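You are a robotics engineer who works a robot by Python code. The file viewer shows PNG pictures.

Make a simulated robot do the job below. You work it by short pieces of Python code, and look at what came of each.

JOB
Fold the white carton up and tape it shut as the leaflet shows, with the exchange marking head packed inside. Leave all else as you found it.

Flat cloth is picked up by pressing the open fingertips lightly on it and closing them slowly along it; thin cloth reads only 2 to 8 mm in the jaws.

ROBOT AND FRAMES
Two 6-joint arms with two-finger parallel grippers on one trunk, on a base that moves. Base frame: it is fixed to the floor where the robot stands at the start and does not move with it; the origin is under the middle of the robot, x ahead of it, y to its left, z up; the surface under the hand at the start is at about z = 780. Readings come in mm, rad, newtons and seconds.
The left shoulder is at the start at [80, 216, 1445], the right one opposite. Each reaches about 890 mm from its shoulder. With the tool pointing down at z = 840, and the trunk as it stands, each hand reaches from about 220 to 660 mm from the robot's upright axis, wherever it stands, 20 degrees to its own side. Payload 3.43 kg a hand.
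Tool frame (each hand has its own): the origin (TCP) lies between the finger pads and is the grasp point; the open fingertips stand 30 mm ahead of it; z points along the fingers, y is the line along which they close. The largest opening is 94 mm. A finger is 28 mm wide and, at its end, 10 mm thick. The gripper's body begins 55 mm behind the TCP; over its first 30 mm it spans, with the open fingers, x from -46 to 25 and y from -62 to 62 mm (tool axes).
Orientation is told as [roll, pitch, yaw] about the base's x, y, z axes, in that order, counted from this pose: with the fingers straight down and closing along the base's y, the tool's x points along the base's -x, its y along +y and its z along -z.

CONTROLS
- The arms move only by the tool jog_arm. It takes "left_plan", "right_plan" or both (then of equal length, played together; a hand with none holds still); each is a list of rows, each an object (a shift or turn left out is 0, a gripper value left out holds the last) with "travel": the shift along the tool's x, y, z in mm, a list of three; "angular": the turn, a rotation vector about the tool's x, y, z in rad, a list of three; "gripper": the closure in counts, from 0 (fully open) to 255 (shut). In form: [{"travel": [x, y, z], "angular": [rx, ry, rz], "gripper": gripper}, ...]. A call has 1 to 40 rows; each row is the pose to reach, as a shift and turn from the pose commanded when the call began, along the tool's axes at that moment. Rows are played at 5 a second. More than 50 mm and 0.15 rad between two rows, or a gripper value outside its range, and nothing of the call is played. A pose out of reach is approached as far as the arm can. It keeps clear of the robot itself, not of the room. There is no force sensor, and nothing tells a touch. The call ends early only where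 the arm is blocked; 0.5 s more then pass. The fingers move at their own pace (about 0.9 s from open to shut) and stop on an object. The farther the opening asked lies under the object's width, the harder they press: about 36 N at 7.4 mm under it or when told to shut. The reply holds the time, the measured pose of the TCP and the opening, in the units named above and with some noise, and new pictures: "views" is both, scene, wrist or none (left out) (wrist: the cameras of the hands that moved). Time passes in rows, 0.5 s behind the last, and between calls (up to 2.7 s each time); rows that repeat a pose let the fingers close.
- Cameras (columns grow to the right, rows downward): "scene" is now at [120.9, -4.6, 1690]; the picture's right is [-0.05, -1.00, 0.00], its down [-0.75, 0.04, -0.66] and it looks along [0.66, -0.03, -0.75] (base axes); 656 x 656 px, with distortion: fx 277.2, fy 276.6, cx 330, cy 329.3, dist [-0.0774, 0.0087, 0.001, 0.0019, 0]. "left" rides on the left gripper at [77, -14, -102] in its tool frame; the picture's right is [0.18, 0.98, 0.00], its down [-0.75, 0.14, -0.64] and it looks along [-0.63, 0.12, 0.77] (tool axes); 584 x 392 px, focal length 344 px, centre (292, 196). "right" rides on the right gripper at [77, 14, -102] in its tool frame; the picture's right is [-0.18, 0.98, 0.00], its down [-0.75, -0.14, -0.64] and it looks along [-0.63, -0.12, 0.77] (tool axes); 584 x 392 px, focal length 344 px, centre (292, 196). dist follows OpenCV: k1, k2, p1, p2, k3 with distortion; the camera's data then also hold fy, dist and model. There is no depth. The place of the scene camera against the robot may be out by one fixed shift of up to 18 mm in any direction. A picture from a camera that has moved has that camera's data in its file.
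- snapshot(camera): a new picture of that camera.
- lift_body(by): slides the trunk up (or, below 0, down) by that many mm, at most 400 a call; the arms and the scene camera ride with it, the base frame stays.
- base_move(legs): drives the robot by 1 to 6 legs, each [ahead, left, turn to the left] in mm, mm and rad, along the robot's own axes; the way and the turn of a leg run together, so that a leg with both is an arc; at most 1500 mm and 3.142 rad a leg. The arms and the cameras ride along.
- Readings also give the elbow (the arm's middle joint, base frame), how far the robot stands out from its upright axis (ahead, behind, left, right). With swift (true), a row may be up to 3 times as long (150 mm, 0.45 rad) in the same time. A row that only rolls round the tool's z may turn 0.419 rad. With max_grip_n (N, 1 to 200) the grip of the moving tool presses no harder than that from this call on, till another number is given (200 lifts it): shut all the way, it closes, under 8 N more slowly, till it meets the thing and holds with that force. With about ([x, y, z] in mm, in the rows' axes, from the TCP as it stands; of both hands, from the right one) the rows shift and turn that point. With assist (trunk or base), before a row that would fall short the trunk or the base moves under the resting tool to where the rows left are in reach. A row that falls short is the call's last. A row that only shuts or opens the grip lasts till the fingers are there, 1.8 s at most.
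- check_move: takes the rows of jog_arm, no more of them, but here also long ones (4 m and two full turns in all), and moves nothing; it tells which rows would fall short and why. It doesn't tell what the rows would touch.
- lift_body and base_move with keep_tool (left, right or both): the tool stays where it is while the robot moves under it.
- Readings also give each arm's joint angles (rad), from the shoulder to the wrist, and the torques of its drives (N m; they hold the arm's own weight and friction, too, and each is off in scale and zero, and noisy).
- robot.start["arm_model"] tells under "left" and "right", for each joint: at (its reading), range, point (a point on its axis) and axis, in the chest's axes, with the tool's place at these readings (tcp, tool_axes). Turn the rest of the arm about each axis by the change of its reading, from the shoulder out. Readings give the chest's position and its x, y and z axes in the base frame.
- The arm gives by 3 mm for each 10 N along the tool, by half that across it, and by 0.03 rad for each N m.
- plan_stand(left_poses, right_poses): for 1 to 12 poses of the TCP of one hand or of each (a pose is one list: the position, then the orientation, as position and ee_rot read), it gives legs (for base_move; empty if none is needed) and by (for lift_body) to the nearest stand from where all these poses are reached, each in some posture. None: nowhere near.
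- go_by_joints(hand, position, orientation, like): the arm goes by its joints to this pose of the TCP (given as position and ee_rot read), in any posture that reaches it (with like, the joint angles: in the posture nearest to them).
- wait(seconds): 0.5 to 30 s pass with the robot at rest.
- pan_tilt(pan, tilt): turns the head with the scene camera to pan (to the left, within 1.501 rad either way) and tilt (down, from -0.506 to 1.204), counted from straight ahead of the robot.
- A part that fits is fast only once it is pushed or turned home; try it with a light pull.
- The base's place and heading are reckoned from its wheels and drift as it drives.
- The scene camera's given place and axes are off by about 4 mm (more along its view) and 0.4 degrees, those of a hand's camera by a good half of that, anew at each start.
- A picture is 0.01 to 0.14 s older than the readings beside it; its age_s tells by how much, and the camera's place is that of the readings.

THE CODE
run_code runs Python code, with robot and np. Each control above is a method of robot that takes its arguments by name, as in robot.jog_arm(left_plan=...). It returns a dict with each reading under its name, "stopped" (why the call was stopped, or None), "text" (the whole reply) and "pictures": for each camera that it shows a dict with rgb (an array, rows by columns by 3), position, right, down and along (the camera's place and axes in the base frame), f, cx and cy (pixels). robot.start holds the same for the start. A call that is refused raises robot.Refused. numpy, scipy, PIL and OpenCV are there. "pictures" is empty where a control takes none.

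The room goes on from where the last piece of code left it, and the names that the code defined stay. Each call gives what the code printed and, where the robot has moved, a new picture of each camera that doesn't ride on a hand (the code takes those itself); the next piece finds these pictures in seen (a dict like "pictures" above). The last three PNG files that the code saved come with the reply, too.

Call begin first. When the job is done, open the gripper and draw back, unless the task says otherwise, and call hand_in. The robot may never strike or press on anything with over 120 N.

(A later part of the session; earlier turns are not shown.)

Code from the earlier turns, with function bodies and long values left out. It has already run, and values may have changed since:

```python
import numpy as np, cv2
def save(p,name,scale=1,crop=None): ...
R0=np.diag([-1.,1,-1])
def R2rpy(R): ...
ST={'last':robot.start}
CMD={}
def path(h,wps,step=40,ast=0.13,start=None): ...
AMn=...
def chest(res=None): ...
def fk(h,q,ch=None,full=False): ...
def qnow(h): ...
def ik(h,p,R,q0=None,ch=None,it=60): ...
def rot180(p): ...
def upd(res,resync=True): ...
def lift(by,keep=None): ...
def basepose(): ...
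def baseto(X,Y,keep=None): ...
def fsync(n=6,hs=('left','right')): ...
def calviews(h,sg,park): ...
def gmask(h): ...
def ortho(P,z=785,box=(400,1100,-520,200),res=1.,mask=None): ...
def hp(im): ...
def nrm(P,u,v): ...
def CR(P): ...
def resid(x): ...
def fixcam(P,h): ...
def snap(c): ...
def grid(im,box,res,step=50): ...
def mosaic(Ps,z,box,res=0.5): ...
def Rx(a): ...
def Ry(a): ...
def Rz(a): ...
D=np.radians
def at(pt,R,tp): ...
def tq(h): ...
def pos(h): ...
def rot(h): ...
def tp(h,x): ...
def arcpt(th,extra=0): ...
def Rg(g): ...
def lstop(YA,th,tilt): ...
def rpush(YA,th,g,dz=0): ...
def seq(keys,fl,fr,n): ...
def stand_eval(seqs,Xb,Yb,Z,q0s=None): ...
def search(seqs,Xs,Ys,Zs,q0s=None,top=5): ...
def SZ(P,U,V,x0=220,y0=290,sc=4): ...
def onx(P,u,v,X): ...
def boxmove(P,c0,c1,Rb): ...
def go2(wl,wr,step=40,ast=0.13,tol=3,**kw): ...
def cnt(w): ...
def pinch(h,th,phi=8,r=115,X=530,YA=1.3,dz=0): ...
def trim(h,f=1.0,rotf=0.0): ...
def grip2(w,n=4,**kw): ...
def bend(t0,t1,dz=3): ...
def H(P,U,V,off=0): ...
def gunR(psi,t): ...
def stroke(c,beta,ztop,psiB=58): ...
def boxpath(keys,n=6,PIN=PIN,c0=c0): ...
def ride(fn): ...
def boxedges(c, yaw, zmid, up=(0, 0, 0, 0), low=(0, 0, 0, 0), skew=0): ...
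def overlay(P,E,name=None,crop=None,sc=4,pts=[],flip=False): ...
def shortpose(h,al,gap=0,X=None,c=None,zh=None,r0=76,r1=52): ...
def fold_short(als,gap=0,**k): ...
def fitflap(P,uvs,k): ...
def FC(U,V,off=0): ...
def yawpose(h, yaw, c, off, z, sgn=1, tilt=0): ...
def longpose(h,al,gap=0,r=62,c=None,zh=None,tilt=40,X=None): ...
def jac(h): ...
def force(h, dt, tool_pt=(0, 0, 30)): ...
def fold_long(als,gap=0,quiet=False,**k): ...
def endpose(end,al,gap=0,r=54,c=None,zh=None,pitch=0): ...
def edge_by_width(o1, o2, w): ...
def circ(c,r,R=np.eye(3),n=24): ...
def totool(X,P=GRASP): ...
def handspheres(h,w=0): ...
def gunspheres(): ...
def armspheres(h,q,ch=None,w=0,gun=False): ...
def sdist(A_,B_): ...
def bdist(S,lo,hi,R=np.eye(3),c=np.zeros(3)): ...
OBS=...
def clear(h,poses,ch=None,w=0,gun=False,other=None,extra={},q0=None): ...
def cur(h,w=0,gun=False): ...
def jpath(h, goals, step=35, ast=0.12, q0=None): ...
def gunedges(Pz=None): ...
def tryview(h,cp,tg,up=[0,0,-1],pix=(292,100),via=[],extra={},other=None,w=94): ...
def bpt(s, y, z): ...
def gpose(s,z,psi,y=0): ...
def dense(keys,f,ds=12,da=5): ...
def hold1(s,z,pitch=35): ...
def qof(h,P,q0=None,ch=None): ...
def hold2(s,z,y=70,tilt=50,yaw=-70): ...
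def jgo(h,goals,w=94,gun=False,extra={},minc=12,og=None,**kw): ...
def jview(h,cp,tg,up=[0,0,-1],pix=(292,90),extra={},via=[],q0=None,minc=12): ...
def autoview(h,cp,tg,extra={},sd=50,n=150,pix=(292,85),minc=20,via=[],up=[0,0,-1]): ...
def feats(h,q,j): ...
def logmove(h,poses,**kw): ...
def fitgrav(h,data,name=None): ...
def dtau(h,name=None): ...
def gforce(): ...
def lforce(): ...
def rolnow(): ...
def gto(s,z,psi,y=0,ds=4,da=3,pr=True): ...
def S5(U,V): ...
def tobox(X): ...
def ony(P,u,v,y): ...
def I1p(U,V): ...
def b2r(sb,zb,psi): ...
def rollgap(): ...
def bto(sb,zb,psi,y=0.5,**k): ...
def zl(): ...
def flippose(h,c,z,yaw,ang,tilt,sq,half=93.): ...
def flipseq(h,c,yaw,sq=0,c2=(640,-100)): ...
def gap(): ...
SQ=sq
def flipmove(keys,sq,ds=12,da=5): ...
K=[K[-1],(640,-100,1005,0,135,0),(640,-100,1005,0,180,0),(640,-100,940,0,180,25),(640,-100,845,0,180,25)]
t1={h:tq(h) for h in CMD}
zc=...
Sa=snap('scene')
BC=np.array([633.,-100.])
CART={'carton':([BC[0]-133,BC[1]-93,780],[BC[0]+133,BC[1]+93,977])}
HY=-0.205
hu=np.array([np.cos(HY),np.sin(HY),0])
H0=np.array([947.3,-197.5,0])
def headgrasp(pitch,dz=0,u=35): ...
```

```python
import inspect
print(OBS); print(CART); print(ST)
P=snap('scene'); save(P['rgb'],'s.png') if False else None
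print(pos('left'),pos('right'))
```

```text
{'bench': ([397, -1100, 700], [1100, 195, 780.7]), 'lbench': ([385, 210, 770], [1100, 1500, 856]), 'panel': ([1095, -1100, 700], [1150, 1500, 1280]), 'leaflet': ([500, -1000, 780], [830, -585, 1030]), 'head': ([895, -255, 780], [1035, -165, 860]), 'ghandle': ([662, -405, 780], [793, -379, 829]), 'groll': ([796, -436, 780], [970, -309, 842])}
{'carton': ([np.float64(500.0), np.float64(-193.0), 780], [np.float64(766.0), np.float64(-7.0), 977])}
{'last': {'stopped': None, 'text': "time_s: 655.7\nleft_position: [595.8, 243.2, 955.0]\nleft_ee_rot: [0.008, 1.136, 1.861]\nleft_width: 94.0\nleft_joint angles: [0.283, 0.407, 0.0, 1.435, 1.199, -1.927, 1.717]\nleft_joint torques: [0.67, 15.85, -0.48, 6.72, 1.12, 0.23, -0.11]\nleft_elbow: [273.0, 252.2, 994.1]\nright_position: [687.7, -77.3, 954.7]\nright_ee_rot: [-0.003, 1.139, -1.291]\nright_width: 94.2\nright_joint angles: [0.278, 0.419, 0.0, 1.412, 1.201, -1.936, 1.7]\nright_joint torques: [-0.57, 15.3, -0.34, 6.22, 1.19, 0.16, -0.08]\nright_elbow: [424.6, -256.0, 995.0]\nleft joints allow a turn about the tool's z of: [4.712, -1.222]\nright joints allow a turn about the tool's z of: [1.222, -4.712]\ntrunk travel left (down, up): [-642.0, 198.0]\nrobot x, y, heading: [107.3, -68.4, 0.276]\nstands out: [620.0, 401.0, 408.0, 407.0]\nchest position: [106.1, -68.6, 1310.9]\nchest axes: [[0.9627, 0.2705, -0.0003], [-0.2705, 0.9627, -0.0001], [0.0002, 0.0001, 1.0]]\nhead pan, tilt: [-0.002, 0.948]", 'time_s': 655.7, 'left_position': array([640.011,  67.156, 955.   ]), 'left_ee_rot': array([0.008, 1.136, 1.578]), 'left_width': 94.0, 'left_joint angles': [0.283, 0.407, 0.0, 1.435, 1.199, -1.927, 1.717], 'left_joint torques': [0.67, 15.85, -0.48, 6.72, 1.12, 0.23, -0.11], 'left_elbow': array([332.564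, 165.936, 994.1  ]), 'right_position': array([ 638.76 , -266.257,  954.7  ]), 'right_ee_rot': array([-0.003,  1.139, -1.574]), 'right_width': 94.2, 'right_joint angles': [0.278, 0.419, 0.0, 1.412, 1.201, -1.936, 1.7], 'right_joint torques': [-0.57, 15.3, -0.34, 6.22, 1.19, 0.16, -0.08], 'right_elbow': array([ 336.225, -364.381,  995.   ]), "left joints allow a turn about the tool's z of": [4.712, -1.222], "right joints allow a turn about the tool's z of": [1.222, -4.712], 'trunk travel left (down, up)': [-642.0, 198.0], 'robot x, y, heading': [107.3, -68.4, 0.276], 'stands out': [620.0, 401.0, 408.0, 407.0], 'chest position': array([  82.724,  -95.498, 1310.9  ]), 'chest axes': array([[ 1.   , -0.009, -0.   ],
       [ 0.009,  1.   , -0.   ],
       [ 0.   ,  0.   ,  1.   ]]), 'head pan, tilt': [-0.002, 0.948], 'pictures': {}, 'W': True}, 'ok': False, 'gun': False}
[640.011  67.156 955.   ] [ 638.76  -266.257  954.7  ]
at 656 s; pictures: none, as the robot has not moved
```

```python
import dis
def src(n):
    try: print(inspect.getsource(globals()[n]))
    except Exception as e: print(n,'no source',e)
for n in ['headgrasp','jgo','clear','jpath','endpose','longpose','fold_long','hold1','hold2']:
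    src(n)
save(P,'s.png',2)
print(headgrasp(30))
```

```text
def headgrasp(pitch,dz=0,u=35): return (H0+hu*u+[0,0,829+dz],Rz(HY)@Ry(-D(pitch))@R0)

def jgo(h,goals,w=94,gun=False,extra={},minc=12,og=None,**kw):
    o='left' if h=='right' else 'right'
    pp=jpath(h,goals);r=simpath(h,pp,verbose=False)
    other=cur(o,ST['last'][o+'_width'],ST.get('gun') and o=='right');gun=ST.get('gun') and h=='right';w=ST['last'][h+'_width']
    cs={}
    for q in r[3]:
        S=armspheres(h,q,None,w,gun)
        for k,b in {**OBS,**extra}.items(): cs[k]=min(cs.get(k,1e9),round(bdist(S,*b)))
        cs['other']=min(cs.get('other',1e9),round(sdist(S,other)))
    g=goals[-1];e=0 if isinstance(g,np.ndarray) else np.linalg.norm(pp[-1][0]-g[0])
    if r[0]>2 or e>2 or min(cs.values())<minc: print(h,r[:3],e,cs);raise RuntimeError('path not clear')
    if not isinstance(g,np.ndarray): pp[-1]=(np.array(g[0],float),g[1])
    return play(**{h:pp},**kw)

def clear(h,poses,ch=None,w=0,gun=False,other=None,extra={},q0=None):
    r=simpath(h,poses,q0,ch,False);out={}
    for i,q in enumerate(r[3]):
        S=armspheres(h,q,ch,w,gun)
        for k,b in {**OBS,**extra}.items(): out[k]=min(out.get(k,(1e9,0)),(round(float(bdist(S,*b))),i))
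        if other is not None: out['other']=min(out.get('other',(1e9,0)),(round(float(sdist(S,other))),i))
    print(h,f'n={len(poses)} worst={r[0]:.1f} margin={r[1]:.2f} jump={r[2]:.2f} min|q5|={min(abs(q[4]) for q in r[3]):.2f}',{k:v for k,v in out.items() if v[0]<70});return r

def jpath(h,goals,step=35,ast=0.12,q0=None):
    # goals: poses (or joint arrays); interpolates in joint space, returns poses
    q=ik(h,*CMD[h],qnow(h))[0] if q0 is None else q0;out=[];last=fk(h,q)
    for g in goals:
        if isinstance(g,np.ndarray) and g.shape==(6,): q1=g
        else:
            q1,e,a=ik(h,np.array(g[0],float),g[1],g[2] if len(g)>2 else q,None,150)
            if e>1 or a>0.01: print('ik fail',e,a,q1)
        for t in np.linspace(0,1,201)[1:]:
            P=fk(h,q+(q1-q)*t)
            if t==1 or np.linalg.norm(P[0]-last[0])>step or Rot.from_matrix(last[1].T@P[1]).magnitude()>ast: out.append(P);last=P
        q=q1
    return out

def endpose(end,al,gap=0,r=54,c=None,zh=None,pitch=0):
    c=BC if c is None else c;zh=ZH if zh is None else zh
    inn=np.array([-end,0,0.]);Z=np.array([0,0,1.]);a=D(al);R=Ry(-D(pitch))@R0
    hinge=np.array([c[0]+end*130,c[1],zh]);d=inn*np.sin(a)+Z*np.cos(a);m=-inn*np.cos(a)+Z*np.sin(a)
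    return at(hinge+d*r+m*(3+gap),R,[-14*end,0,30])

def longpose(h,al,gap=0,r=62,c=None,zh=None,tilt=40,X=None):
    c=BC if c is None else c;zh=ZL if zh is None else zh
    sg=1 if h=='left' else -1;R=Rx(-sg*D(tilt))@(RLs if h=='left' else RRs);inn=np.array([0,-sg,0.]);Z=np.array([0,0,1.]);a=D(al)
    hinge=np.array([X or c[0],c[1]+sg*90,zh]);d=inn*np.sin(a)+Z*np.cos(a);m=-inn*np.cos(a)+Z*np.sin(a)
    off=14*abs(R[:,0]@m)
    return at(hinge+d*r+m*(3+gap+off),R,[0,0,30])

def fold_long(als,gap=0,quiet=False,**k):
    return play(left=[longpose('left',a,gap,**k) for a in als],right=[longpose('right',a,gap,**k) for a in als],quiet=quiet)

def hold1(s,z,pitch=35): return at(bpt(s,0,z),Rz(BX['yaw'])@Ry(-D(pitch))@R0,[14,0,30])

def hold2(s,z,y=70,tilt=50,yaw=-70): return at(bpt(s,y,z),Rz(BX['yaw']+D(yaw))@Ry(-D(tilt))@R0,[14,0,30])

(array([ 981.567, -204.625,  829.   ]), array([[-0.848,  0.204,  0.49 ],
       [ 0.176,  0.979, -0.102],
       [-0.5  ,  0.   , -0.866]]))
at 656 s; pictures: s.png
```

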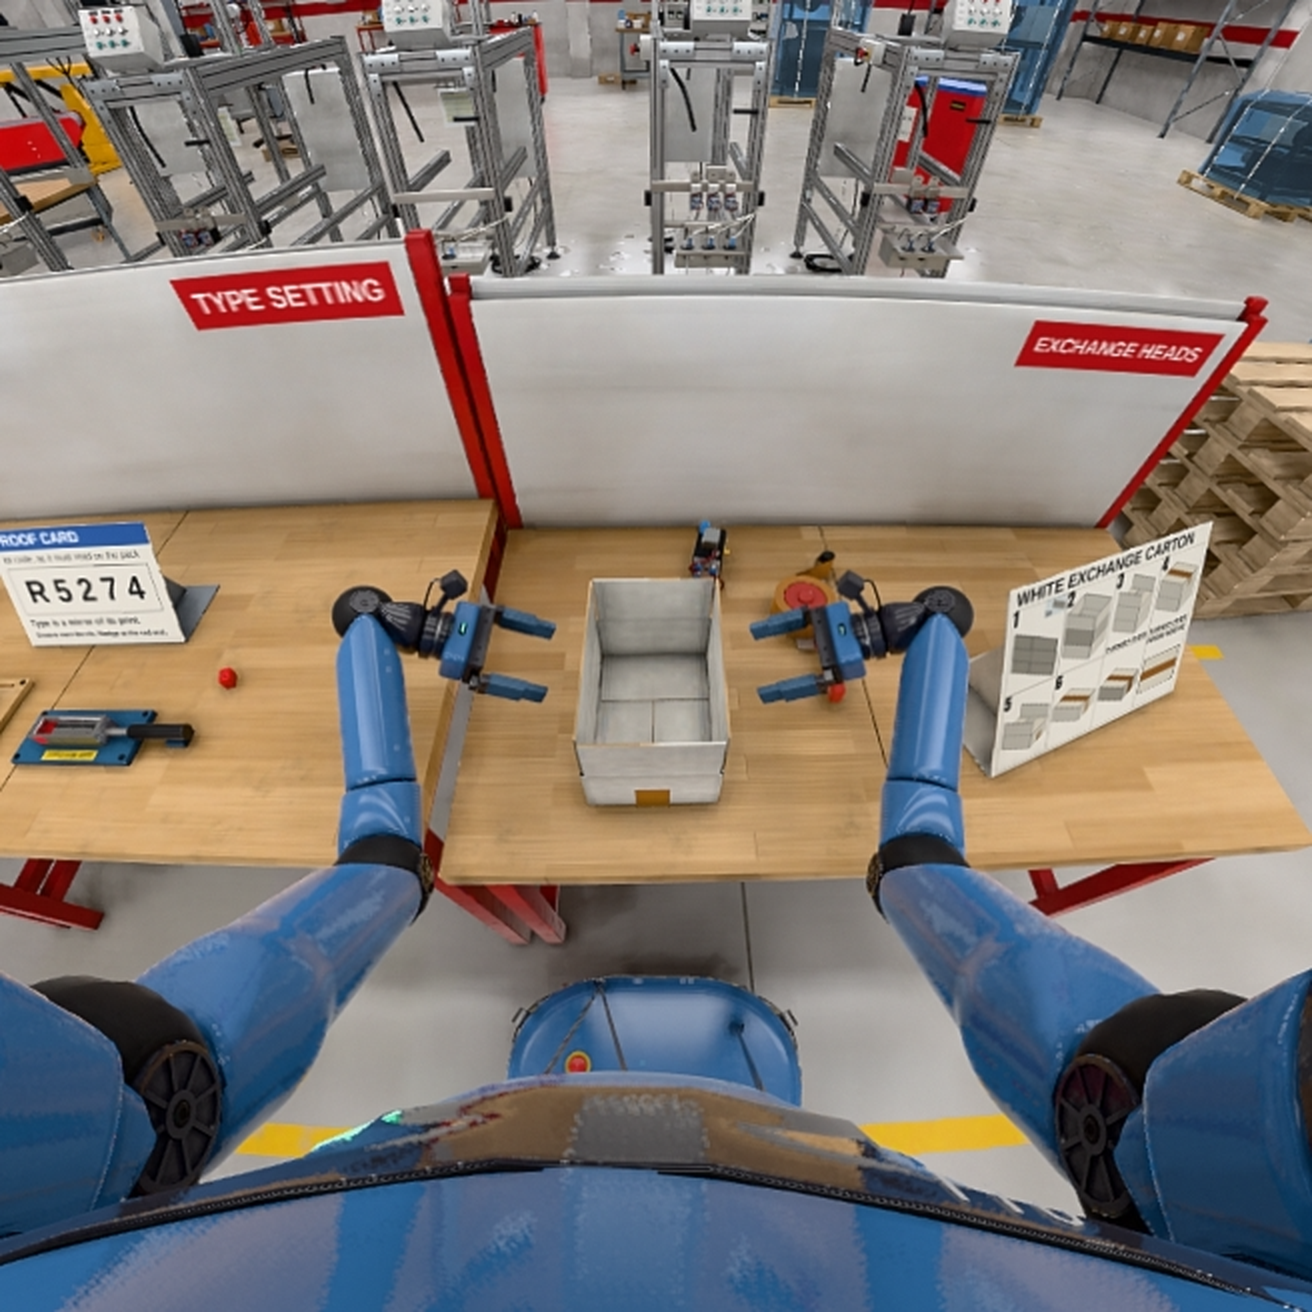

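```python
print(chest(), basepose())
res_=[]
OB={k:v for k,v in {**OBS,**CART}.items() if k!='head'}
for hd in (0,0.2,0.35,0.5):
  for Xb_ in (110,135,155):
    for Yb_ in (-100,-180,-260):
      for Z_ in (1200,1250,1300):
        for pitch_ in (15,25,35):
            ch_=(np.array([Xb_,Yb_,Z_*1.0]),Rz(hd))
            q_=np.array([-0.2,0.9,0.8,0,-1.2,0]);ok=True;cs={}
            for dz_ in (0,70):
                q_,e,a=ik('right',*headgrasp(pitch_,dz_),q_,ch_,60)
                if e>0.5 or a>0.005: ok=False;break
                S=armspheres('right',q_,ch_,80)
                for k,b in OB.items(): cs[k]=min(cs.get(k,1e9),round(bdist(S,*b)))
            if ok: res_.append((min(v for k,v in cs.items() if k!='bench'),hd,Xb_,Yb_,Z_,pitch_,np.round(q_,2),{k:v for k,v in cs.items() if v<60}))
res_.sort(key=lambda x:(x[5],-x[0]))
print(len(res_))
for r_ in res_[:60]: print(r_)
```

```text
(array([  82.724,  -95.498, 1310.9  ]), array([[ 1.   ,  0.009,  0.   ],
       [-0.009,  1.   ,  0.   ],
       [-0.   , -0.   ,  1.   ]])) (array([ 83.932, -95.641]), -0.006999999999999951)
118
(44, 0.35, 155, -180, 1250, 15, array([ 0.1 ,  1.01,  0.7 , -0.12, -1.48,  0.45]), {'bench': 17, 'groll': 46, 'carton': 44})
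(38, 0.5, 135, -100, 1300, 15, array([ 0.41,  0.89,  0.79, -0.08, -1.43,  0.3 ]), {'bench': 17, 'groll': 46, 'carton': 38})
(38, 0.5, 155, -260, 1250, 15, array([ 0.15,  0.97,  0.78, -0.14, -1.53,  0.54]), {'bench': 17, 'groll': 46, 'carton': 38})
(33, 0.5, 155, -180, 1300, 15, array([ 0.28,  0.85,  0.86, -0.11, -1.47,  0.43]), {'bench': 17, 'groll': 46, 'carton': 33})
(32, 0.5, 135, -260, 1200, 15, array([ 0.16,  1.1 ,  0.68, -0.13, -1.55,  0.53]), {'bench': 17, 'groll': 46, 'carton': 32})
(27, 0.2, 155, -100, 1200, 15, array([ 0.05,  1.12,  0.63, -0.09, -1.51,  0.35]), {'bench': 17, 'groll': 46, 'carton': 27})
(26, 0.5, 110, -180, 1200, 15, array([ 0.29,  1.12,  0.64, -0.1 , -1.52,  0.41]), {'bench': 17, 'groll': 46, 'carton': 26})
(21, 0.5, 135, -180, 1250, 15, array([ 0.28,  0.96,  0.81, -0.11, -1.53,  0.41]), {'bench': 17, 'groll': 46, 'carton': 21})
(18, 0.5, 155, -260, 1200, 15, array([ 0.15,  1.  ,  0.87, -0.14, -1.65,  0.53]), {'bench': 17, 'groll': 46, 'carton': 18})
(11, 0.5, 155, -100, 1300, 15, array([ 0.41,  0.8 ,  0.96, -0.08, -1.51,  0.3 ]), {'bench': 17, 'groll': 46, 'carton': 11})
(10, 0.35, 155, -180, 1200, 15, array([ 0.1 ,  1.03,  0.81, -0.11, -1.61,  0.44]), {'bench': 17, 'groll': 46, 'carton': 10})
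(7, 0.5, 155, -180, 1250, 15, array([ 0.28,  0.87,  0.98, -0.11, -1.61,  0.41]), {'bench': 17, 'groll': 46, 'carton': 7})
(6, 0.35, 155, -100, 1250, 15, array([ 0.22,  0.93,  0.86, -0.09, -1.54,  0.33]), {'bench': 17, 'groll': 46, 'carton': 6})
(-1, 0.5, 135, -180, 1200, 15, array([ 0.28,  0.99,  0.9 , -0.11, -1.65,  0.4 ]), {'bench': 17, 'groll': 46, 'carton': -1})
(-3, 0.35, 135, -100, 1200, 15, array([ 0.22,  1.06,  0.76, -0.08, -1.57,  0.32]), {'bench': 17, 'groll': 46, 'carton': -3})
(-6, 0.5, 135, -100, 1250, 15, array([ 0.41,  0.9 ,  0.92, -0.08, -1.57,  0.29]), {'bench': 17, 'groll': 46, 'carton': -6})
(-6, 0.5, 155, -180, 1200, 15, array([ 0.28,  0.91,  1.05, -0.11, -1.73,  0.4 ]), {'bench': 17, 'groll': 46, 'carton': -6})
(-10, 0.5, 110, -100, 1200, 15, array([ 0.41,  1.05,  0.78, -0.07, -1.58,  0.28]), {'bench': 17, 'groll': 46, 'carton': -10})
(-20, 0.35, 155, -100, 1200, 15, array([ 0.22,  0.97,  0.94, -0.09, -1.66,  0.32]), {'bench': 17, 'groll': 46, 'carton': -20})
(-22, 0.5, 155, -100, 1250, 15, array([ 0.41,  0.82,  1.07, -0.08, -1.64,  0.28]), {'bench': 17, 'groll': 46, 'carton': -22})
(-30, 0.5, 135, -100, 1200, 15, array([ 0.41,  0.94,  1.  , -0.08, -1.69,  0.28]), {'bench': 17, 'groll': 46, 'carton': -30})
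(-31, 0.5, 155, -100, 1200, 15, array([ 0.41,  0.87,  1.14, -0.08, -1.76,  0.28]), {'bench': 17, 'groll': 46, 'carton': -31})
(24, 0.5, 155, -260, 1300, 25, array([ 0.12,  0.82,  0.87, -0.24, -1.33,  0.59]), {'bench': 18, 'groll': 46, 'carton': 24})
(23, 0.35, 135, -100, 1300, 25, array([ 0.21,  0.86,  0.8 , -0.15, -1.25,  0.37]), {'bench': 17, 'groll': 46, 'carton': 23})
(23, 0.35, 155, -180, 1300, 25, array([ 0.07,  0.85,  0.82, -0.21, -1.29,  0.5 ]), {'bench': 17, 'groll': 46, 'carton': 23})
(18, 0.5, 110, -100, 1300, 25, array([ 0.4 ,  0.85,  0.82, -0.14, -1.26,  0.32]), {'bench': 17, 'groll': 46, 'carton': 18})
(15, 0.5, 135, -260, 1250, 25, array([ 0.14,  0.92,  0.84, -0.23, -1.39,  0.57]), {'bench': 17, 'groll': 46, 'carton': 15})
(13, 0.35, 135, -180, 1250, 25, array([ 0.08,  0.95,  0.79, -0.2 , -1.35,  0.48]), {'bench': 18, 'groll': 46, 'carton': 13})
(13, 0.5, 110, -260, 1200, 25, array([ 0.15,  1.06,  0.71, -0.23, -1.4 ,  0.55]), {'bench': 17, 'groll': 46, 'carton': 13})
(13, 0.5, 135, -180, 1300, 25, array([ 0.26,  0.8 ,  0.92, -0.19, -1.32,  0.45]), {'bench': 18, 'groll': 46, 'carton': 13})
(11, 0.35, 155, -260, 1200, 25, array([-0.05,  1.01,  0.82, -0.24, -1.47,  0.58]), {'bench': 18, 'groll': 46, 'carton': 11})
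(9, 0.5, 155, -260, 1250, 25, array([ 0.12,  0.84,  1.  , -0.24, -1.47,  0.56]), {'bench': 17, 'groll': 46, 'carton': 9})
(7, 0.5, 110, -180, 1250, 25, array([ 0.27,  0.92,  0.84, -0.18, -1.36,  0.44]), {'bench': 17, 'groll': 46, 'carton': 7})
(6, 0.2, 155, -180, 1200, 25, array([-0.09,  1.04,  0.76, -0.21, -1.42,  0.49]), {'bench': 18, 'groll': 46, 'carton': 6})
(6, 0.35, 155, -100, 1300, 25, array([ 0.2 ,  0.78,  0.97, -0.15, -1.33,  0.36]), {'bench': 17, 'groll': 46, 'carton': 6})
(5, 0.5, 155, -180, 1300, 25, array([ 0.25,  0.73,  1.06, -0.19, -1.39,  0.45]), {'bench': 17, 'groll': 46, 'carton': 5})
(4, 0.2, 155, -100, 1250, 25, array([ 0.03,  0.92,  0.84, -0.16, -1.35,  0.38]), {'bench': 17, 'groll': 46, 'carton': 4})
(4, 0.5, 135, -260, 1200, 25, array([ 0.14,  0.95,  0.94, -0.23, -1.52,  0.54]), {'bench': 17, 'groll': 46, 'carton': 4})
(3, 0.35, 155, -180, 1250, 25, array([ 0.07,  0.86,  0.96, -0.2 , -1.43,  0.47]), {'bench': 18, 'groll': 46, 'carton': 3})
(2, 0.5, 155, -260, 1200, 25, array([ 0.12,  0.88,  1.08, -0.23, -1.59,  0.53]), {'bench': 18, 'groll': 46, 'carton': 2})
(-4, 0.2, 135, -100, 1200, 25, array([ 0.03,  1.05,  0.75, -0.16, -1.39,  0.37]), {'bench': 17, 'groll': 46, 'carton': -4})
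(-4, 0.35, 135, -180, 1200, 25, array([ 0.08,  0.98,  0.89, -0.19, -1.47,  0.45]), {'bench': 18, 'groll': 46, 'carton': -4})
(-4, 0.5, 135, -100, 1300, 25, array([ 0.39,  0.75,  1.02, -0.13, -1.35,  0.32]), {'bench': 17, 'groll': 46, 'carton': -4})
(-6, 0.5, 135, -180, 1250, 25, array([ 0.26,  0.82,  1.03, -0.18, -1.46,  0.43]), {'bench': 17, 'groll': 46, 'carton': -6})
(-8, 0.35, 155, -180, 1200, 25, array([ 0.07,  0.9 ,  1.04, -0.2 , -1.55,  0.45]), {'bench': 17, 'groll': 46, 'carton': -8})
(-10, 0.5, 155, -180, 1250, 25, array([ 0.25,  0.75,  1.16, -0.19, -1.52,  0.42]), {'bench': 17, 'groll': 46, 'carton': -10})
(-11, 0.35, 135, -100, 1250, 25, array([ 0.21,  0.87,  0.93, -0.15, -1.4 ,  0.34]), {'bench': 17, 'groll': 46, 'carton': -11})
(-11, 0.5, 110, -180, 1200, 25, array([ 0.27,  0.95,  0.94, -0.18, -1.49,  0.41]), {'bench': 17, 'groll': 46, 'carton': -11})
(-14, 0.5, 155, -180, 1200, 25, array([ 0.25,  0.8 ,  1.24, -0.19, -1.64,  0.4 ]), {'bench': 17, 'groll': 46, 'carton': -14})
(-15, 0.5, 135, -180, 1200, 25, array([ 0.26,  0.86,  1.11, -0.18, -1.58,  0.41]), {'bench': 17, 'groll': 46, 'carton': -15})
(-16, 0.35, 110, -100, 1200, 25, array([ 0.21,  1.01,  0.81, -0.14, -1.41,  0.34]), {'bench': 17, 'groll': 46, 'carton': -16})
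(-18, 0.5, 110, -100, 1250, 25, array([ 0.4 ,  0.86,  0.95, -0.13, -1.4 ,  0.3 ]), {'bench': 17, 'groll': 46, 'carton': -18})
(-18, 0.5, 155, -100, 1300, 25, array([ 0.39,  0.67,  1.15, -0.13, -1.41,  0.31]), {'bench': 18, 'groll': 46, 'carton': -18})
(-20, 0.2, 155, -100, 1200, 25, array([ 0.03,  0.95,  0.93, -0.16, -1.48,  0.36]), {'bench': 17, 'groll': 46, 'carton': -20})
(-23, 0.35, 155, -100, 1250, 25, array([ 0.2 ,  0.8 ,  1.08, -0.15, -1.47,  0.34]), {'bench': 17, 'groll': 46, 'carton': -23})
(-28, 0.35, 135, -100, 1200, 25, array([ 0.21,  0.91,  1.02, -0.14, -1.52,  0.33]), {'bench': 17, 'groll': 46, 'carton': -28})
(-29, 0.35, 155, -100, 1200, 25, array([ 0.2 ,  0.84,  1.16, -0.15, -1.59,  0.32]), {'bench': 17, 'groll': 46, 'carton': -29})
(-33, 0.5, 135, -100, 1250, 25, array([ 0.39,  0.77,  1.13, -0.13, -1.48,  0.3 ]), {'bench': 17, 'groll': 46, 'carton': -33})
(-34, 0.5, 155, -100, 1250, 25, array([ 0.39,  0.71,  1.25, -0.13, -1.54,  0.29]), {'bench': 17, 'groll': 46, 'carton': -34})
(-36, 0.5, 110, -100, 1200, 25, array([ 0.4 ,  0.9 ,  1.04, -0.13, -1.52,  0.29]), {'bench': 17, 'groll': 46, 'carton': -36})
at 656 s; pictures: none, as the robot has not moved
```

```python
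res_=[]
for hd in (0.5,0.65,0.8,0.95):
  for Xb_ in (110,125,140):
    for Yb_ in (-20,-60,-100,-140,-180):
      for Z_ in (1220,1260,1300,1340):
        for pitch_ in (0,):
            ch_=(np.array([Xb_,Yb_,Z_*1.0]),Rz(hd))
            q_=np.array([0.4,0.9,0.8,0,-1.6,0.3]);ok=True;cs={}
            for dz_ in (0,50):
                q_,e,a=ik('right',*headgrasp(pitch_,dz_),q_,ch_,60)
                if e>0.5 or a>0.005: ok=False;break
                S=armspheres('right',q_,ch_,80)
                for k,b in OB.items(): cs[k]=min(cs.get(k,1e9),round(bdist(S,*b)))
            if ok: res_.append((min(v for k,v in cs.items() if k!='bench'),hd,Xb_,Yb_,Z_,pitch_,np.round(q_,2),{k:v for k,v in cs.items() if v<60}))
res_.sort(key=lambda x:(x[1],-x[0]))
print(len(res_))
for r_ in res_[:70]: print(r_)
print(AMn['right']['rg'])
```

```text
47
(31, 0.65, 140, -180, 1220, 0, array([ 0.5 ,  1.07,  0.64, -0.  , -1.7 ,  0.36]), {'bench': 18, 'groll': 46, 'carton': 31})
(14, 0.65, 140, -140, 1220, 0, array([ 0.56,  1.04,  0.7 , -0.  , -1.74,  0.3 ]), {'bench': 18, 'groll': 46, 'carton': 14})
(6, 0.65, 140, -20, 1220, 0, array([ 0.74,  1.04,  0.7 , -0.  , -1.74,  0.11]), {'bench': 18, 'groll': 46, 'carton': 6})
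(4, 0.65, 140, -100, 1220, 0, array([ 0.62,  1.02,  0.73, -0.  , -1.75,  0.23]), {'bench': 18, 'groll': 46, 'carton': 4})
(1, 0.65, 140, -60, 1220, 0, array([ 0.68,  1.02,  0.73, -0.  , -1.75,  0.17]), {'bench': 18, 'groll': 46, 'carton': 1})
(23, 0.8, 140, -180, 1260, 0, array([ 0.69,  0.94,  0.76, -0.  , -1.71,  0.31]), {'bench': 18, 'groll': 46, 'carton': 23})
(20, 0.8, 140, -20, 1260, 0, array([ 0.94,  0.96,  0.73, -0.  , -1.69,  0.06]), {'bench': 18, 'groll': 46, 'carton': 20})
(15, 0.8, 125, -180, 1220, 0, array([ 0.69,  1.04,  0.7 , -0.  , -1.74,  0.31]), {'bench': 18, 'groll': 46, 'carton': 15})
(13, 0.8, 140, -140, 1260, 0, array([ 0.75,  0.93,  0.79, -0.  , -1.72,  0.25]), {'bench': 18, 'groll': 46, 'carton': 13})
(12, 0.8, 125, -20, 1220, 0, array([ 0.94,  1.05,  0.67, -0.  , -1.72,  0.06]), {'bench': 18, 'groll': 46, 'carton': 12})
(12, 0.8, 140, -60, 1260, 0, array([ 0.88,  0.94,  0.78, -0.  , -1.71,  0.12]), {'bench': 18, 'groll': 46, 'carton': 12})
(9, 0.8, 140, -100, 1260, 0, array([ 0.82,  0.93,  0.8 , -0.  , -1.72,  0.19]), {'bench': 18, 'groll': 46, 'carton': 9})
(4, 0.8, 125, -140, 1220, 0, array([ 0.76,  1.02,  0.74, -0.  , -1.76,  0.25]), {'bench': 18, 'groll': 46, 'carton': 4})
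(2, 0.8, 125, -60, 1220, 0, array([ 0.88,  1.03,  0.72, -0.  , -1.75,  0.13]), {'bench': 18, 'groll': 46, 'carton': 2})
(-1, 0.8, 125, -100, 1220, 0, array([ 0.82,  1.02,  0.74, -0.  , -1.76,  0.19]), {'bench': 18, 'groll': 46, 'carton': -1})
(-3, 0.8, 140, -180, 1220, 0, array([ 0.69,  0.96,  0.86, -0.  , -1.82,  0.31]), {'bench': 18, 'groll': 46, 'carton': -3})
(-14, 0.8, 140, -20, 1220, 0, array([ 0.94,  0.97,  0.83, -0.  , -1.8 ,  0.06]), {'bench': 18, 'groll': 46, 'carton': -14})
(-14, 0.8, 140, -140, 1220, 0, array([ 0.75,  0.95,  0.88, -0.  , -1.83,  0.25]), {'bench': 18, 'groll': 46, 'carton': -14})
(-19, 0.8, 140, -60, 1220, 0, array([ 0.88,  0.95,  0.87, -0.  , -1.82,  0.12]), {'bench': 18, 'groll': 46, 'carton': -19})
(-21, 0.8, 140, -100, 1220, 0, array([ 0.82,  0.94,  0.89, -0.  , -1.83,  0.19]), {'bench': 18, 'groll': 46, 'carton': -21})
(41, 0.95, 140, -60, 1300, 0, array([ 1.08,  0.9 ,  0.73, -0.  , -1.63,  0.07]), {'bench': 18, 'groll': 46, 'carton': 41})
(34, 0.95, 140, -180, 1300, 0, array([ 0.89,  0.87,  0.78, -0.  , -1.65,  0.26]), {'bench': 18, 'groll': 46, 'carton': 34})
(32, 0.95, 140, -100, 1300, 0, array([ 1.02,  0.87,  0.77, -0.  , -1.65,  0.13]), {'bench': 18, 'groll': 46, 'carton': 32})
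(30, 0.95, 140, -140, 1300, 0, array([ 0.96,  0.87,  0.79, -0.  , -1.66,  0.2 ]), {'bench': 18, 'groll': 46, 'carton': 30})
(26, 0.95, 125, -60, 1260, 0, array([ 1.08,  0.97,  0.7 , -0.  , -1.68,  0.07]), {'bench': 18, 'groll': 46, 'carton': 26})
(20, 0.95, 125, -180, 1260, 0, array([ 0.89,  0.95,  0.75, -0.  , -1.7 ,  0.26]), {'bench': 18, 'groll': 46, 'carton': 20})
(19, 0.95, 110, -60, 1220, 0, array([ 1.08,  1.07,  0.64, -0.  , -1.7 ,  0.08]), {'bench': 18, 'groll': 46, 'carton': 19})
(17, 0.95, 125, -100, 1260, 0, array([ 1.02,  0.95,  0.75, -0.  , -1.7 ,  0.14]), {'bench': 18, 'groll': 46, 'carton': 17})
(15, 0.95, 125, -140, 1260, 0, array([ 0.96,  0.94,  0.76, -0.  , -1.71,  0.2 ]), {'bench': 18, 'groll': 46, 'carton': 15})
(11, 0.95, 110, -180, 1220, 0, array([ 0.89,  1.04,  0.69, -0.  , -1.73,  0.26]), {'bench': 18, 'groll': 46, 'carton': 11})
(10, 0.95, 140, -20, 1260, 0, array([ 1.15,  0.93,  0.79, -0.  , -1.72,  0.01]), {'bench': 18, 'groll': 46, 'carton': 10})
(8, 0.95, 110, -100, 1220, 0, array([ 1.02,  1.04,  0.69, -0.  , -1.73,  0.14]), {'bench': 18, 'groll': 46, 'carton': 8})
(6, 0.95, 110, -140, 1220, 0, array([ 0.96,  1.04,  0.7 , -0.  , -1.74,  0.2 ]), {'bench': 18, 'groll': 46, 'carton': 6})
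(1, 0.95, 140, -60, 1260, 0, array([ 1.08,  0.9 ,  0.85, -0.  , -1.75,  0.07]), {'bench': 18, 'groll': 46, 'carton': 1})
(1, 0.95, 140, -180, 1260, 0, array([ 0.89,  0.88,  0.89, -0.  , -1.77,  0.26]), {'bench': 18, 'groll': 46, 'carton': 1})
(-1, 0.95, 125, -20, 1220, 0, array([ 1.14,  1.02,  0.74, -0.  , -1.76,  0.01]), {'bench': 18, 'groll': 46, 'carton': -1})
(-4, 0.95, 140, -100, 1260, 0, array([ 1.02,  0.88,  0.89, -0.  , -1.77,  0.13]), {'bench': 18, 'groll': 46, 'carton': -4})
(-5, 0.95, 140, -140, 1260, 0, array([ 0.96,  0.87,  0.9 , -0.  , -1.78,  0.2 ]), {'bench': 18, 'groll': 46, 'carton': -5})
(-9, 0.95, 125, -180, 1220, 0, array([ 0.89,  0.96,  0.85, -0.  , -1.81,  0.26]), {'bench': 18, 'groll': 46, 'carton': -9})
(-11, 0.95, 125, -60, 1220, 0, array([ 1.08,  0.98,  0.81, -0.  , -1.79,  0.07]), {'bench': 18, 'groll': 46, 'carton': -11})
(-16, 0.95, 125, -100, 1220, 0, array([ 1.02,  0.97,  0.85, -0.  , -1.81,  0.14]), {'bench': 18, 'groll': 46, 'carton': -16})
(-16, 0.95, 125, -140, 1220, 0, array([ 0.96,  0.96,  0.86, -0.  , -1.82,  0.2 ]), {'bench': 18, 'groll': 46, 'carton': -16})
(-20, 0.95, 140, -20, 1220, 0, array([ 1.15,  0.95,  0.88, -0.  , -1.83,  0.01]), {'bench': 18, 'groll': 46, 'carton': -20})
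(-21, 0.95, 140, -180, 1220, 0, array([ 0.89,  0.9 ,  0.98, -0.  , -1.88,  0.26]), {'bench': 18, 'groll': 46, 'carton': -21})
(-27, 0.95, 140, -60, 1220, 0, array([ 1.08,  0.92,  0.94, -0.  , -1.86,  0.07]), {'bench': 18, 'groll': 46, 'carton': -27})
(-30, 0.95, 140, -140, 1220, 0, array([ 0.96,  0.9 ,  0.98, -0.  , -1.88,  0.2 ]), {'bench': 18, 'groll': 46, 'carton': -30})
(-31, 0.95, 140, -100, 1220, 0, array([ 1.02,  0.9 ,  0.97, -0.  , -1.87,  0.13]), {'bench': 18, 'groll': 46, 'carton': -31})
[[-1.867  1.867]
 [-1.152  2.164]
 [ 0.035  2.566]
 [-2.862  2.862]
 [-2.007  2.007]
 [-3.002  3.002]]
at 656 s; pictures: none, as the robot has not moved
```

```python
for q_ in ([0.1,-0.1,2.0,0,-1.2,0],[0.0,0.0,1.9,0,-1.4,0],[0.0,0.1,2.0,0,-1.6,0],[0.0,0.3,2.0,0,-1.7,0],[0,0.3,1.8,0,-1.2,0],[0,-0.1,2.3,0,-1.5,0]):
    for h in ('left','right'):
        P_,R_,pts,axs=fk(h,np.array(q_,float),None,True);print(h,q_,np.round(P_),np.round(R2rpy(R_),2),'elbow',np.round(pts[2]),'wrist',np.round(pts[4]))
```

```text
left [0.1, -0.1, 2.0, 0, -1.2, 0] [608. 160. 858.] [-0.   -0.7   0.09] elbow [165. 119. 947.] wrist [ 476.  148. 1014.]
right [0.1, -0.1, 2.0, 0, -1.2, 0] [ 603. -360.  858.] [-0.   -0.7  -0.11] elbow [ 161. -312.  947.] wrist [ 472. -346. 1014.]
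left [0.0, 0.0, 1.9, 0, -1.4, 0] [612. 115. 836.] [-0.   -0.5  -0.01] elbow [201. 119. 949.] wrist [ 514.  116. 1016.]
right [0.0, 0.0, 1.9, 0, -1.4, 0] [ 608. -316.  836.] [-0.   -0.5  -0.01] elbow [ 197. -312.  949.] wrist [ 510. -315. 1016.]
left [0.0, 0.1, 2.0, 0, -1.6, 0] [628. 115. 903.] [-0.   -0.5  -0.01] elbow [237. 119. 954.] wrist [ 530.  116. 1083.]
right [0.0, 0.1, 2.0, 0, -1.6, 0] [ 625. -316.  903.] [-0.   -0.5  -0.01] elbow [ 233. -312.  954.] wrist [ 526. -315. 1083.]
left [0.0, 0.3, 2.0, 0, -1.7, 0] [684. 115. 991.] [-0.   -0.6  -0.01] elbow [307. 118. 976.] wrist [ 568.  116. 1160.]
right [0.0, 0.3, 2.0, 0, -1.7, 0] [ 680. -317.  991.] [-0.   -0.6  -0.01] elbow [ 303. -313.  976.] wrist [ 564. -316. 1160.]
left [0, 0.3, 1.8, 0, -1.2, 0] [760. 114. 977.] [-0.   -0.9  -0.01] elbow [307. 118. 976.] wrist [ 600.  115. 1104.]
right [0, 0.3, 1.8, 0, -1.2, 0] [ 756. -317.  977.] [-0.   -0.9  -0.01] elbow [ 303. -313.  976.] wrist [ 596. -316. 1104.]
left [0, -0.1, 2.3, 0, -1.5, 0] [576. 116. 947.] [-0.   -0.7  -0.01] elbow [165. 119. 947.] wrist [ 444.  117. 1104.]
right [0, -0.1, 2.3, 0, -1.5, 0] [ 572. -316.  947.] [-0.   -0.7  -0.01] elbow [ 161. -312.  947.] wrist [ 440. -314. 1104.]
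at 656 s; pictures: none, as the robot has not moved
```

```python
qP=np.array([0.05,0.3,2.3,0,-1.6,0])
for h,sg in (('left',1),('right',-1)):
    p,R=CMD[h]
    print(h,np.round(fk(h,qP)[0]))
    try:
        jgo(h,[(p+[0,sg*25,50],R),qP],extra=CART,minc=20)
    except RuntimeError as ex: print(ex)
```

```text
left [ 674.  140. 1118.]
 left p=[ 674.536  141.472 1118.9  ] rpy=[-0.004 -0.999  0.046] w=94.0 err=[0.234 1.221 0.874] aerr=[-0.002  0.001  0.002] q=[0.052, 0.304, 0.0, 2.306, 0.003, -1.607, 0.002]
right [ 670. -342. 1118.]
ik fail 2.032436162675927 0.009918229663986816 [ 0.322  0.476  1.479  1.254 -2.007  1.809]
 right p=[ 668.748 -341.837 1117.9  ] rpy=[ 0.    -1.    -0.056] w=94.2 err=[-1.052  0.294 -0.265] aerr=[0.    0.    0.003] q=[0.054, 0.295, 0.0, 2.309, 0.007, -1.606, -0.003]
at 665 s; pictures: scene
```

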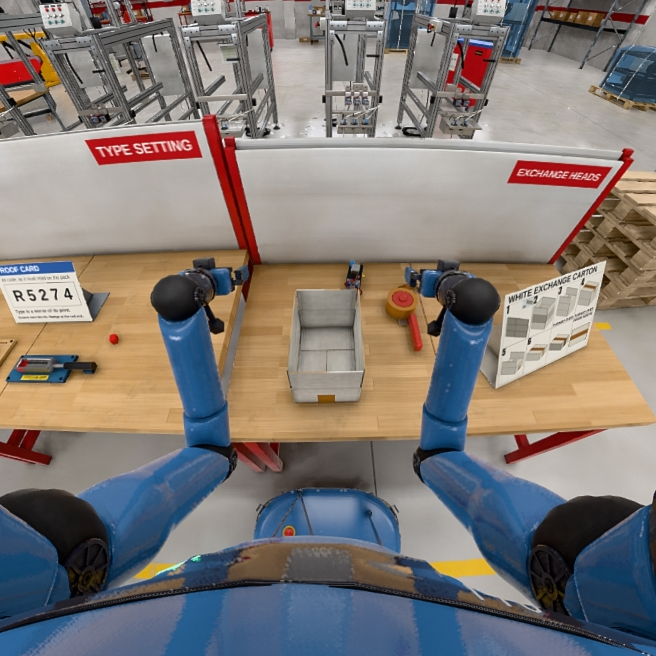

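```python
def basecheck(X,Y,hd,dz=0,extra=CART):
    (p,a)=basepose();cp_,cR=chest();out={}
    for t in np.linspace(0,1,12):
        ch_=(cp_+np.r_[(np.array([X,Y])-p)*t,dz*t],Rz((hd-a)*t)@cR)
        for h in ('left','right'):
            S=armspheres(h,qnow(h),ch_,ST['last'][h+'_width'],ST.get('gun') and h=='right')
            for k,b in {**OBS,**extra}.items(): out[h[0]+'-'+k]=min(out.get(h[0]+'-'+k,1e9),round(bdist(S,*b)))
    print({k:v for k,v in out.items() if v<100});return min(out.values())
def turn(hd):
    p,a=basepose();return upd(robot.base_move(legs=[[0.,0.,float(hd-a)]]))
jgo('right',[np.array([0.35,0.3,2.3,0,-1.6,0])],extra=CART,minc=20)
if basecheck(100,-190,-0.007)>25: ride(lambda:baseto(100,-190))
if basecheck(100,-190,0.35)>25: ride(lambda:turn(0.35))
print(basepose())
jgo('right',[np.array([0.7,0.3,2.3,0,-1.6,0])],extra=CART,minc=20)
if basecheck(100,-190,0.65)>25: ride(lambda:turn(0.65))
print(basepose(),chest()[0])
upd(robot.pan_tilt(pan=-0.65,tilt=1.1));P=snap('scene');save(P,'s.png',2)
```

```text
right p=[ 636.37  -491.135 1116.6  ] rpy=[ 0.014 -1.    -0.364] w=94.2 err=[-1.731  0.035 -1.681] aerr=[ 0.007 -0.002  0.007] q=[0.361, 0.297, 0.0, 2.307, 0.019, -1.606, -0.003]
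{'l-carton': 70, 'r-leaflet': 62}
chest [ 100.42  -191.144 1309.6  ] heading -0.006999999999999951
{'l-carton': 68, 'r-leaflet': 61}
chest [  98.726 -189.09  1309.   ] heading 0.342
(array([  98.499, -190.586]), 0.342)
 right p=[ 724.837 -545.397 1115.9  ] rpy=[ 0.001 -0.995 -0.357] w=94.2 err=[ 0.62  -0.852 -0.89 ] aerr=[0.004 0.005 0.002] q=[0.698, 0.3, 0.0, 2.3, 0.003, -1.606, 0.0]
{'r-leaflet': 61, 'r-carton': 80}
chest [  97.958 -188.866 1309.6  ] heading 0.651
(array([  99.795, -189.713]), 0.651) [  97.958 -188.866 1309.6  ]
chest [  99.707 -190.729 1310.   ] heading 0.6500000000000001
at 675 s; pictures: scene, s.png
```

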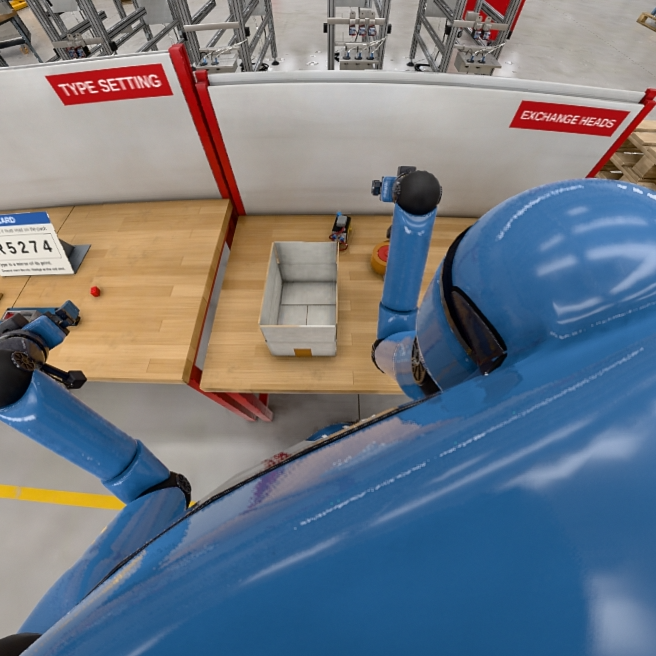

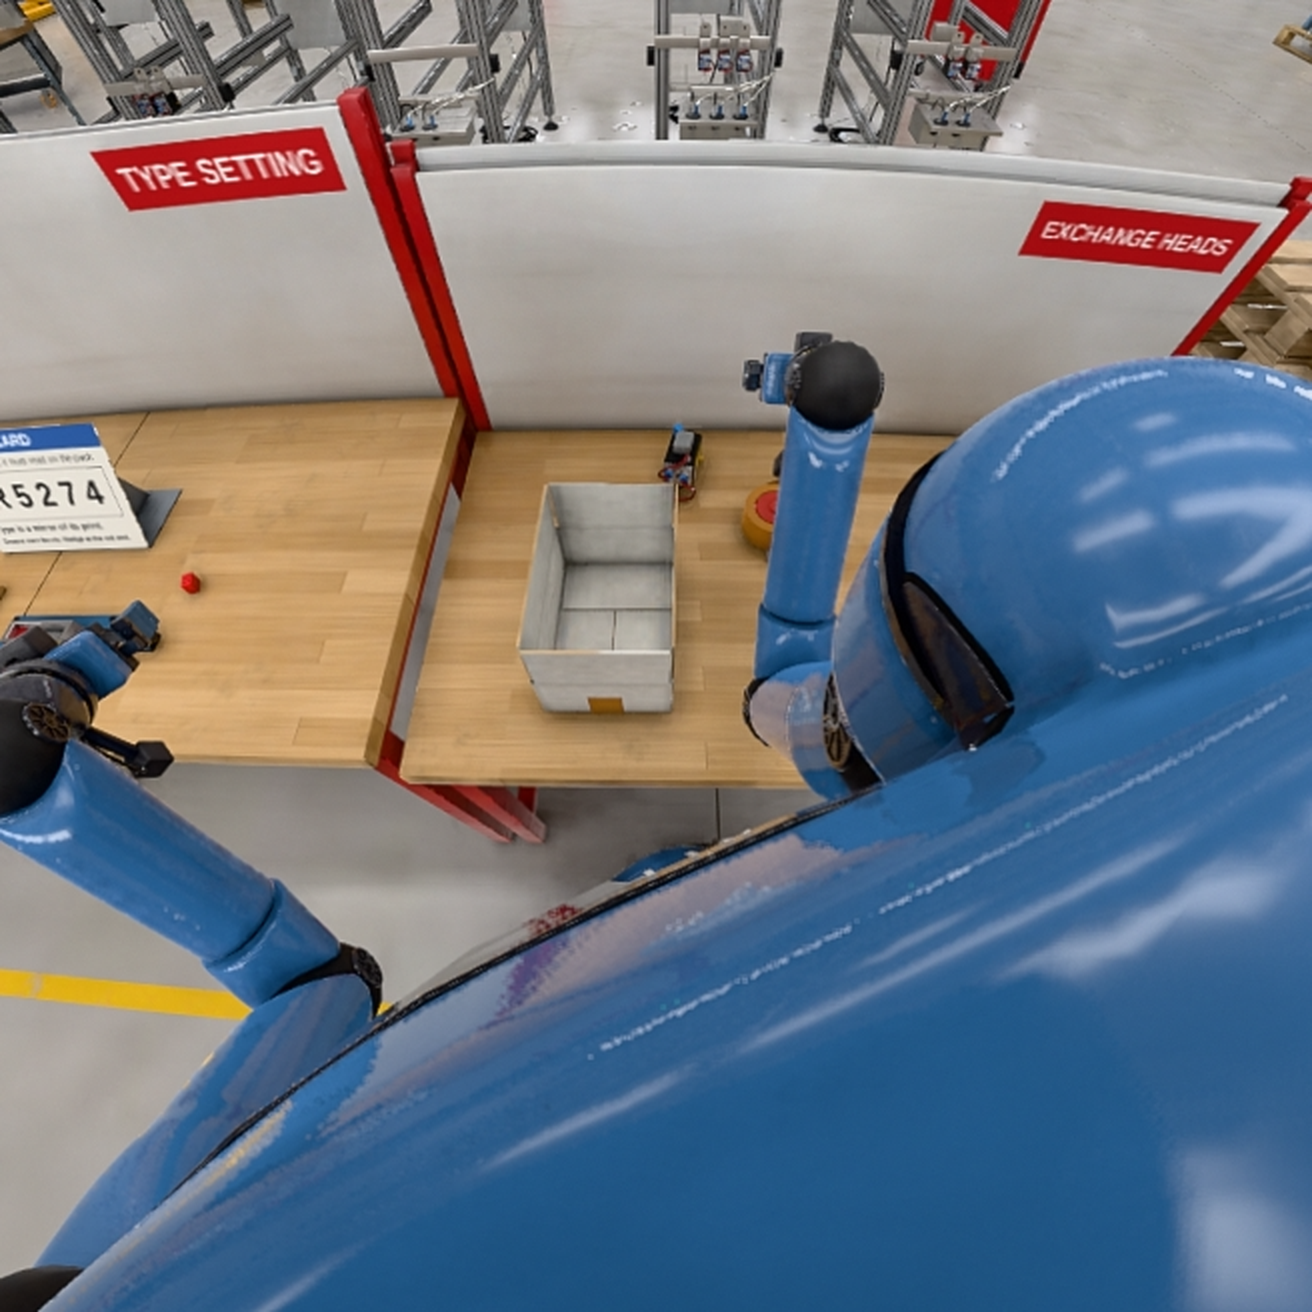

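```python
if basecheck(143,-190,0.65,-87)>25:
    ride(lambda:baseto(143,-190)); ride(lambda:lift(-87))
print(basepose(),chest()[0])
OBSH=OBS.pop('head')
hov=headgrasp(0,95);q_=qof('right',hov,np.array([0.5,1.07,0.64,0,-1.7,0.36]));print(q_)
pp=jpath('right',[(hov[0],hov[1],q_)]);clear('right',pp,w=94,extra={**CART,'head':OBSH})
clear('right',path('right',[headgrasp(0,0)],start=hov),w=80,extra=CART,q0=q_);
```

```text
{'r-bench': 45, 'r-carton': 69}
chest [ 143.431 -190.426 1310.7  ] heading 0.651
chest [ 142.644 -191.343 1223.5  ] heading 0.651
(array([ 143.396, -191.978]), 0.651) [ 142.644 -191.343 1223.5  ]
[ 0.48   1.084  0.736 -0.    -1.82   0.375]
right n=9 worst=0.0 margin=0.19 jump=0.19 min|q5|=1.62 {'bench': (56, 0), 'panel': (67, 8), 'groll': (55, 6), 'carton': (35, 5), 'head': (33, 7)}
right n=3 worst=0.0 margin=0.27 jump=0.18 min|q5|=1.50 {'bench': (18, 2), 'panel': (67, 0), 'groll': (46, 2), 'carton': (35, 2)}
at 678 s; pictures: scene
```

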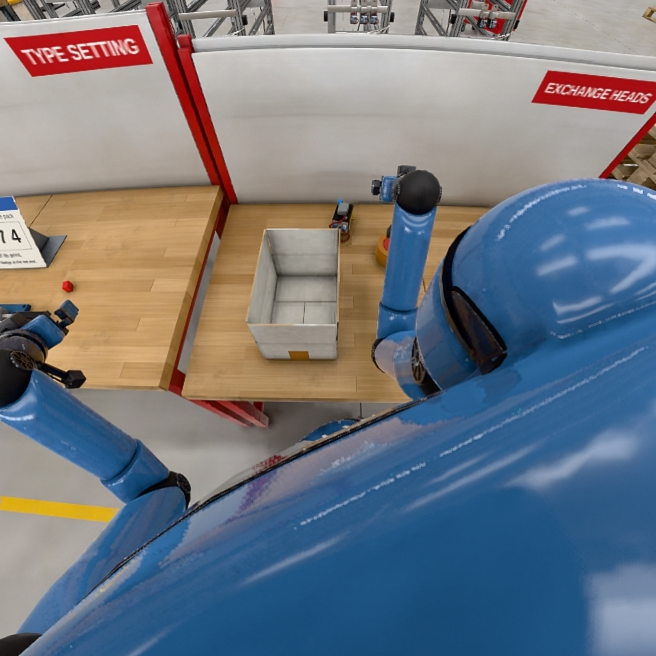

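```python
jgo('right',[(hov[0],hov[1],q_)],extra={**CART,'head':OBSH},minc=20)
hv=np.cross([0,0,1.],hu)
def headedges(H=None,yaw=None,z0=780.7):
    H=H0 if H is None else H;yaw=HY if yaw is None else yaw
    f=lambda u,v,z:np.array([H[0],H[1],z0])+Rz(yaw)@[u,v,z]
    E=[[f(0,-27,z),f(82,-27,z),f(82,27,z),f(0,27,z)] for z in (0,59)]
    E+=[[f(u,v,0),f(u,v,59)] for u in (0,82) for v in (-27,27)]
    return E
Hh=snap('right');save(rot180(Hh) if False else Hh,'h0.png',3)
overlay(Hh,headedges(),'h1.png',sc=3,flip=True,pts=[headgrasp(0)[0]])
P=snap('scene');save(P,'s.png',5,crop=(230,130,450,380))
```

```text
right p=[ 981.364 -205.821  924.4  ] rpy=[-0.002 -0.002 -0.206] w=94.2 err=[-0.203 -1.196  0.4  ] aerr=[-0.002 -0.002 -0.001] q=[0.482, 1.082, 0.0, 0.744, -0.002, -1.824, 0.374]
at 681 s; pictures: scene, h0.png, h1.png, s.png
```

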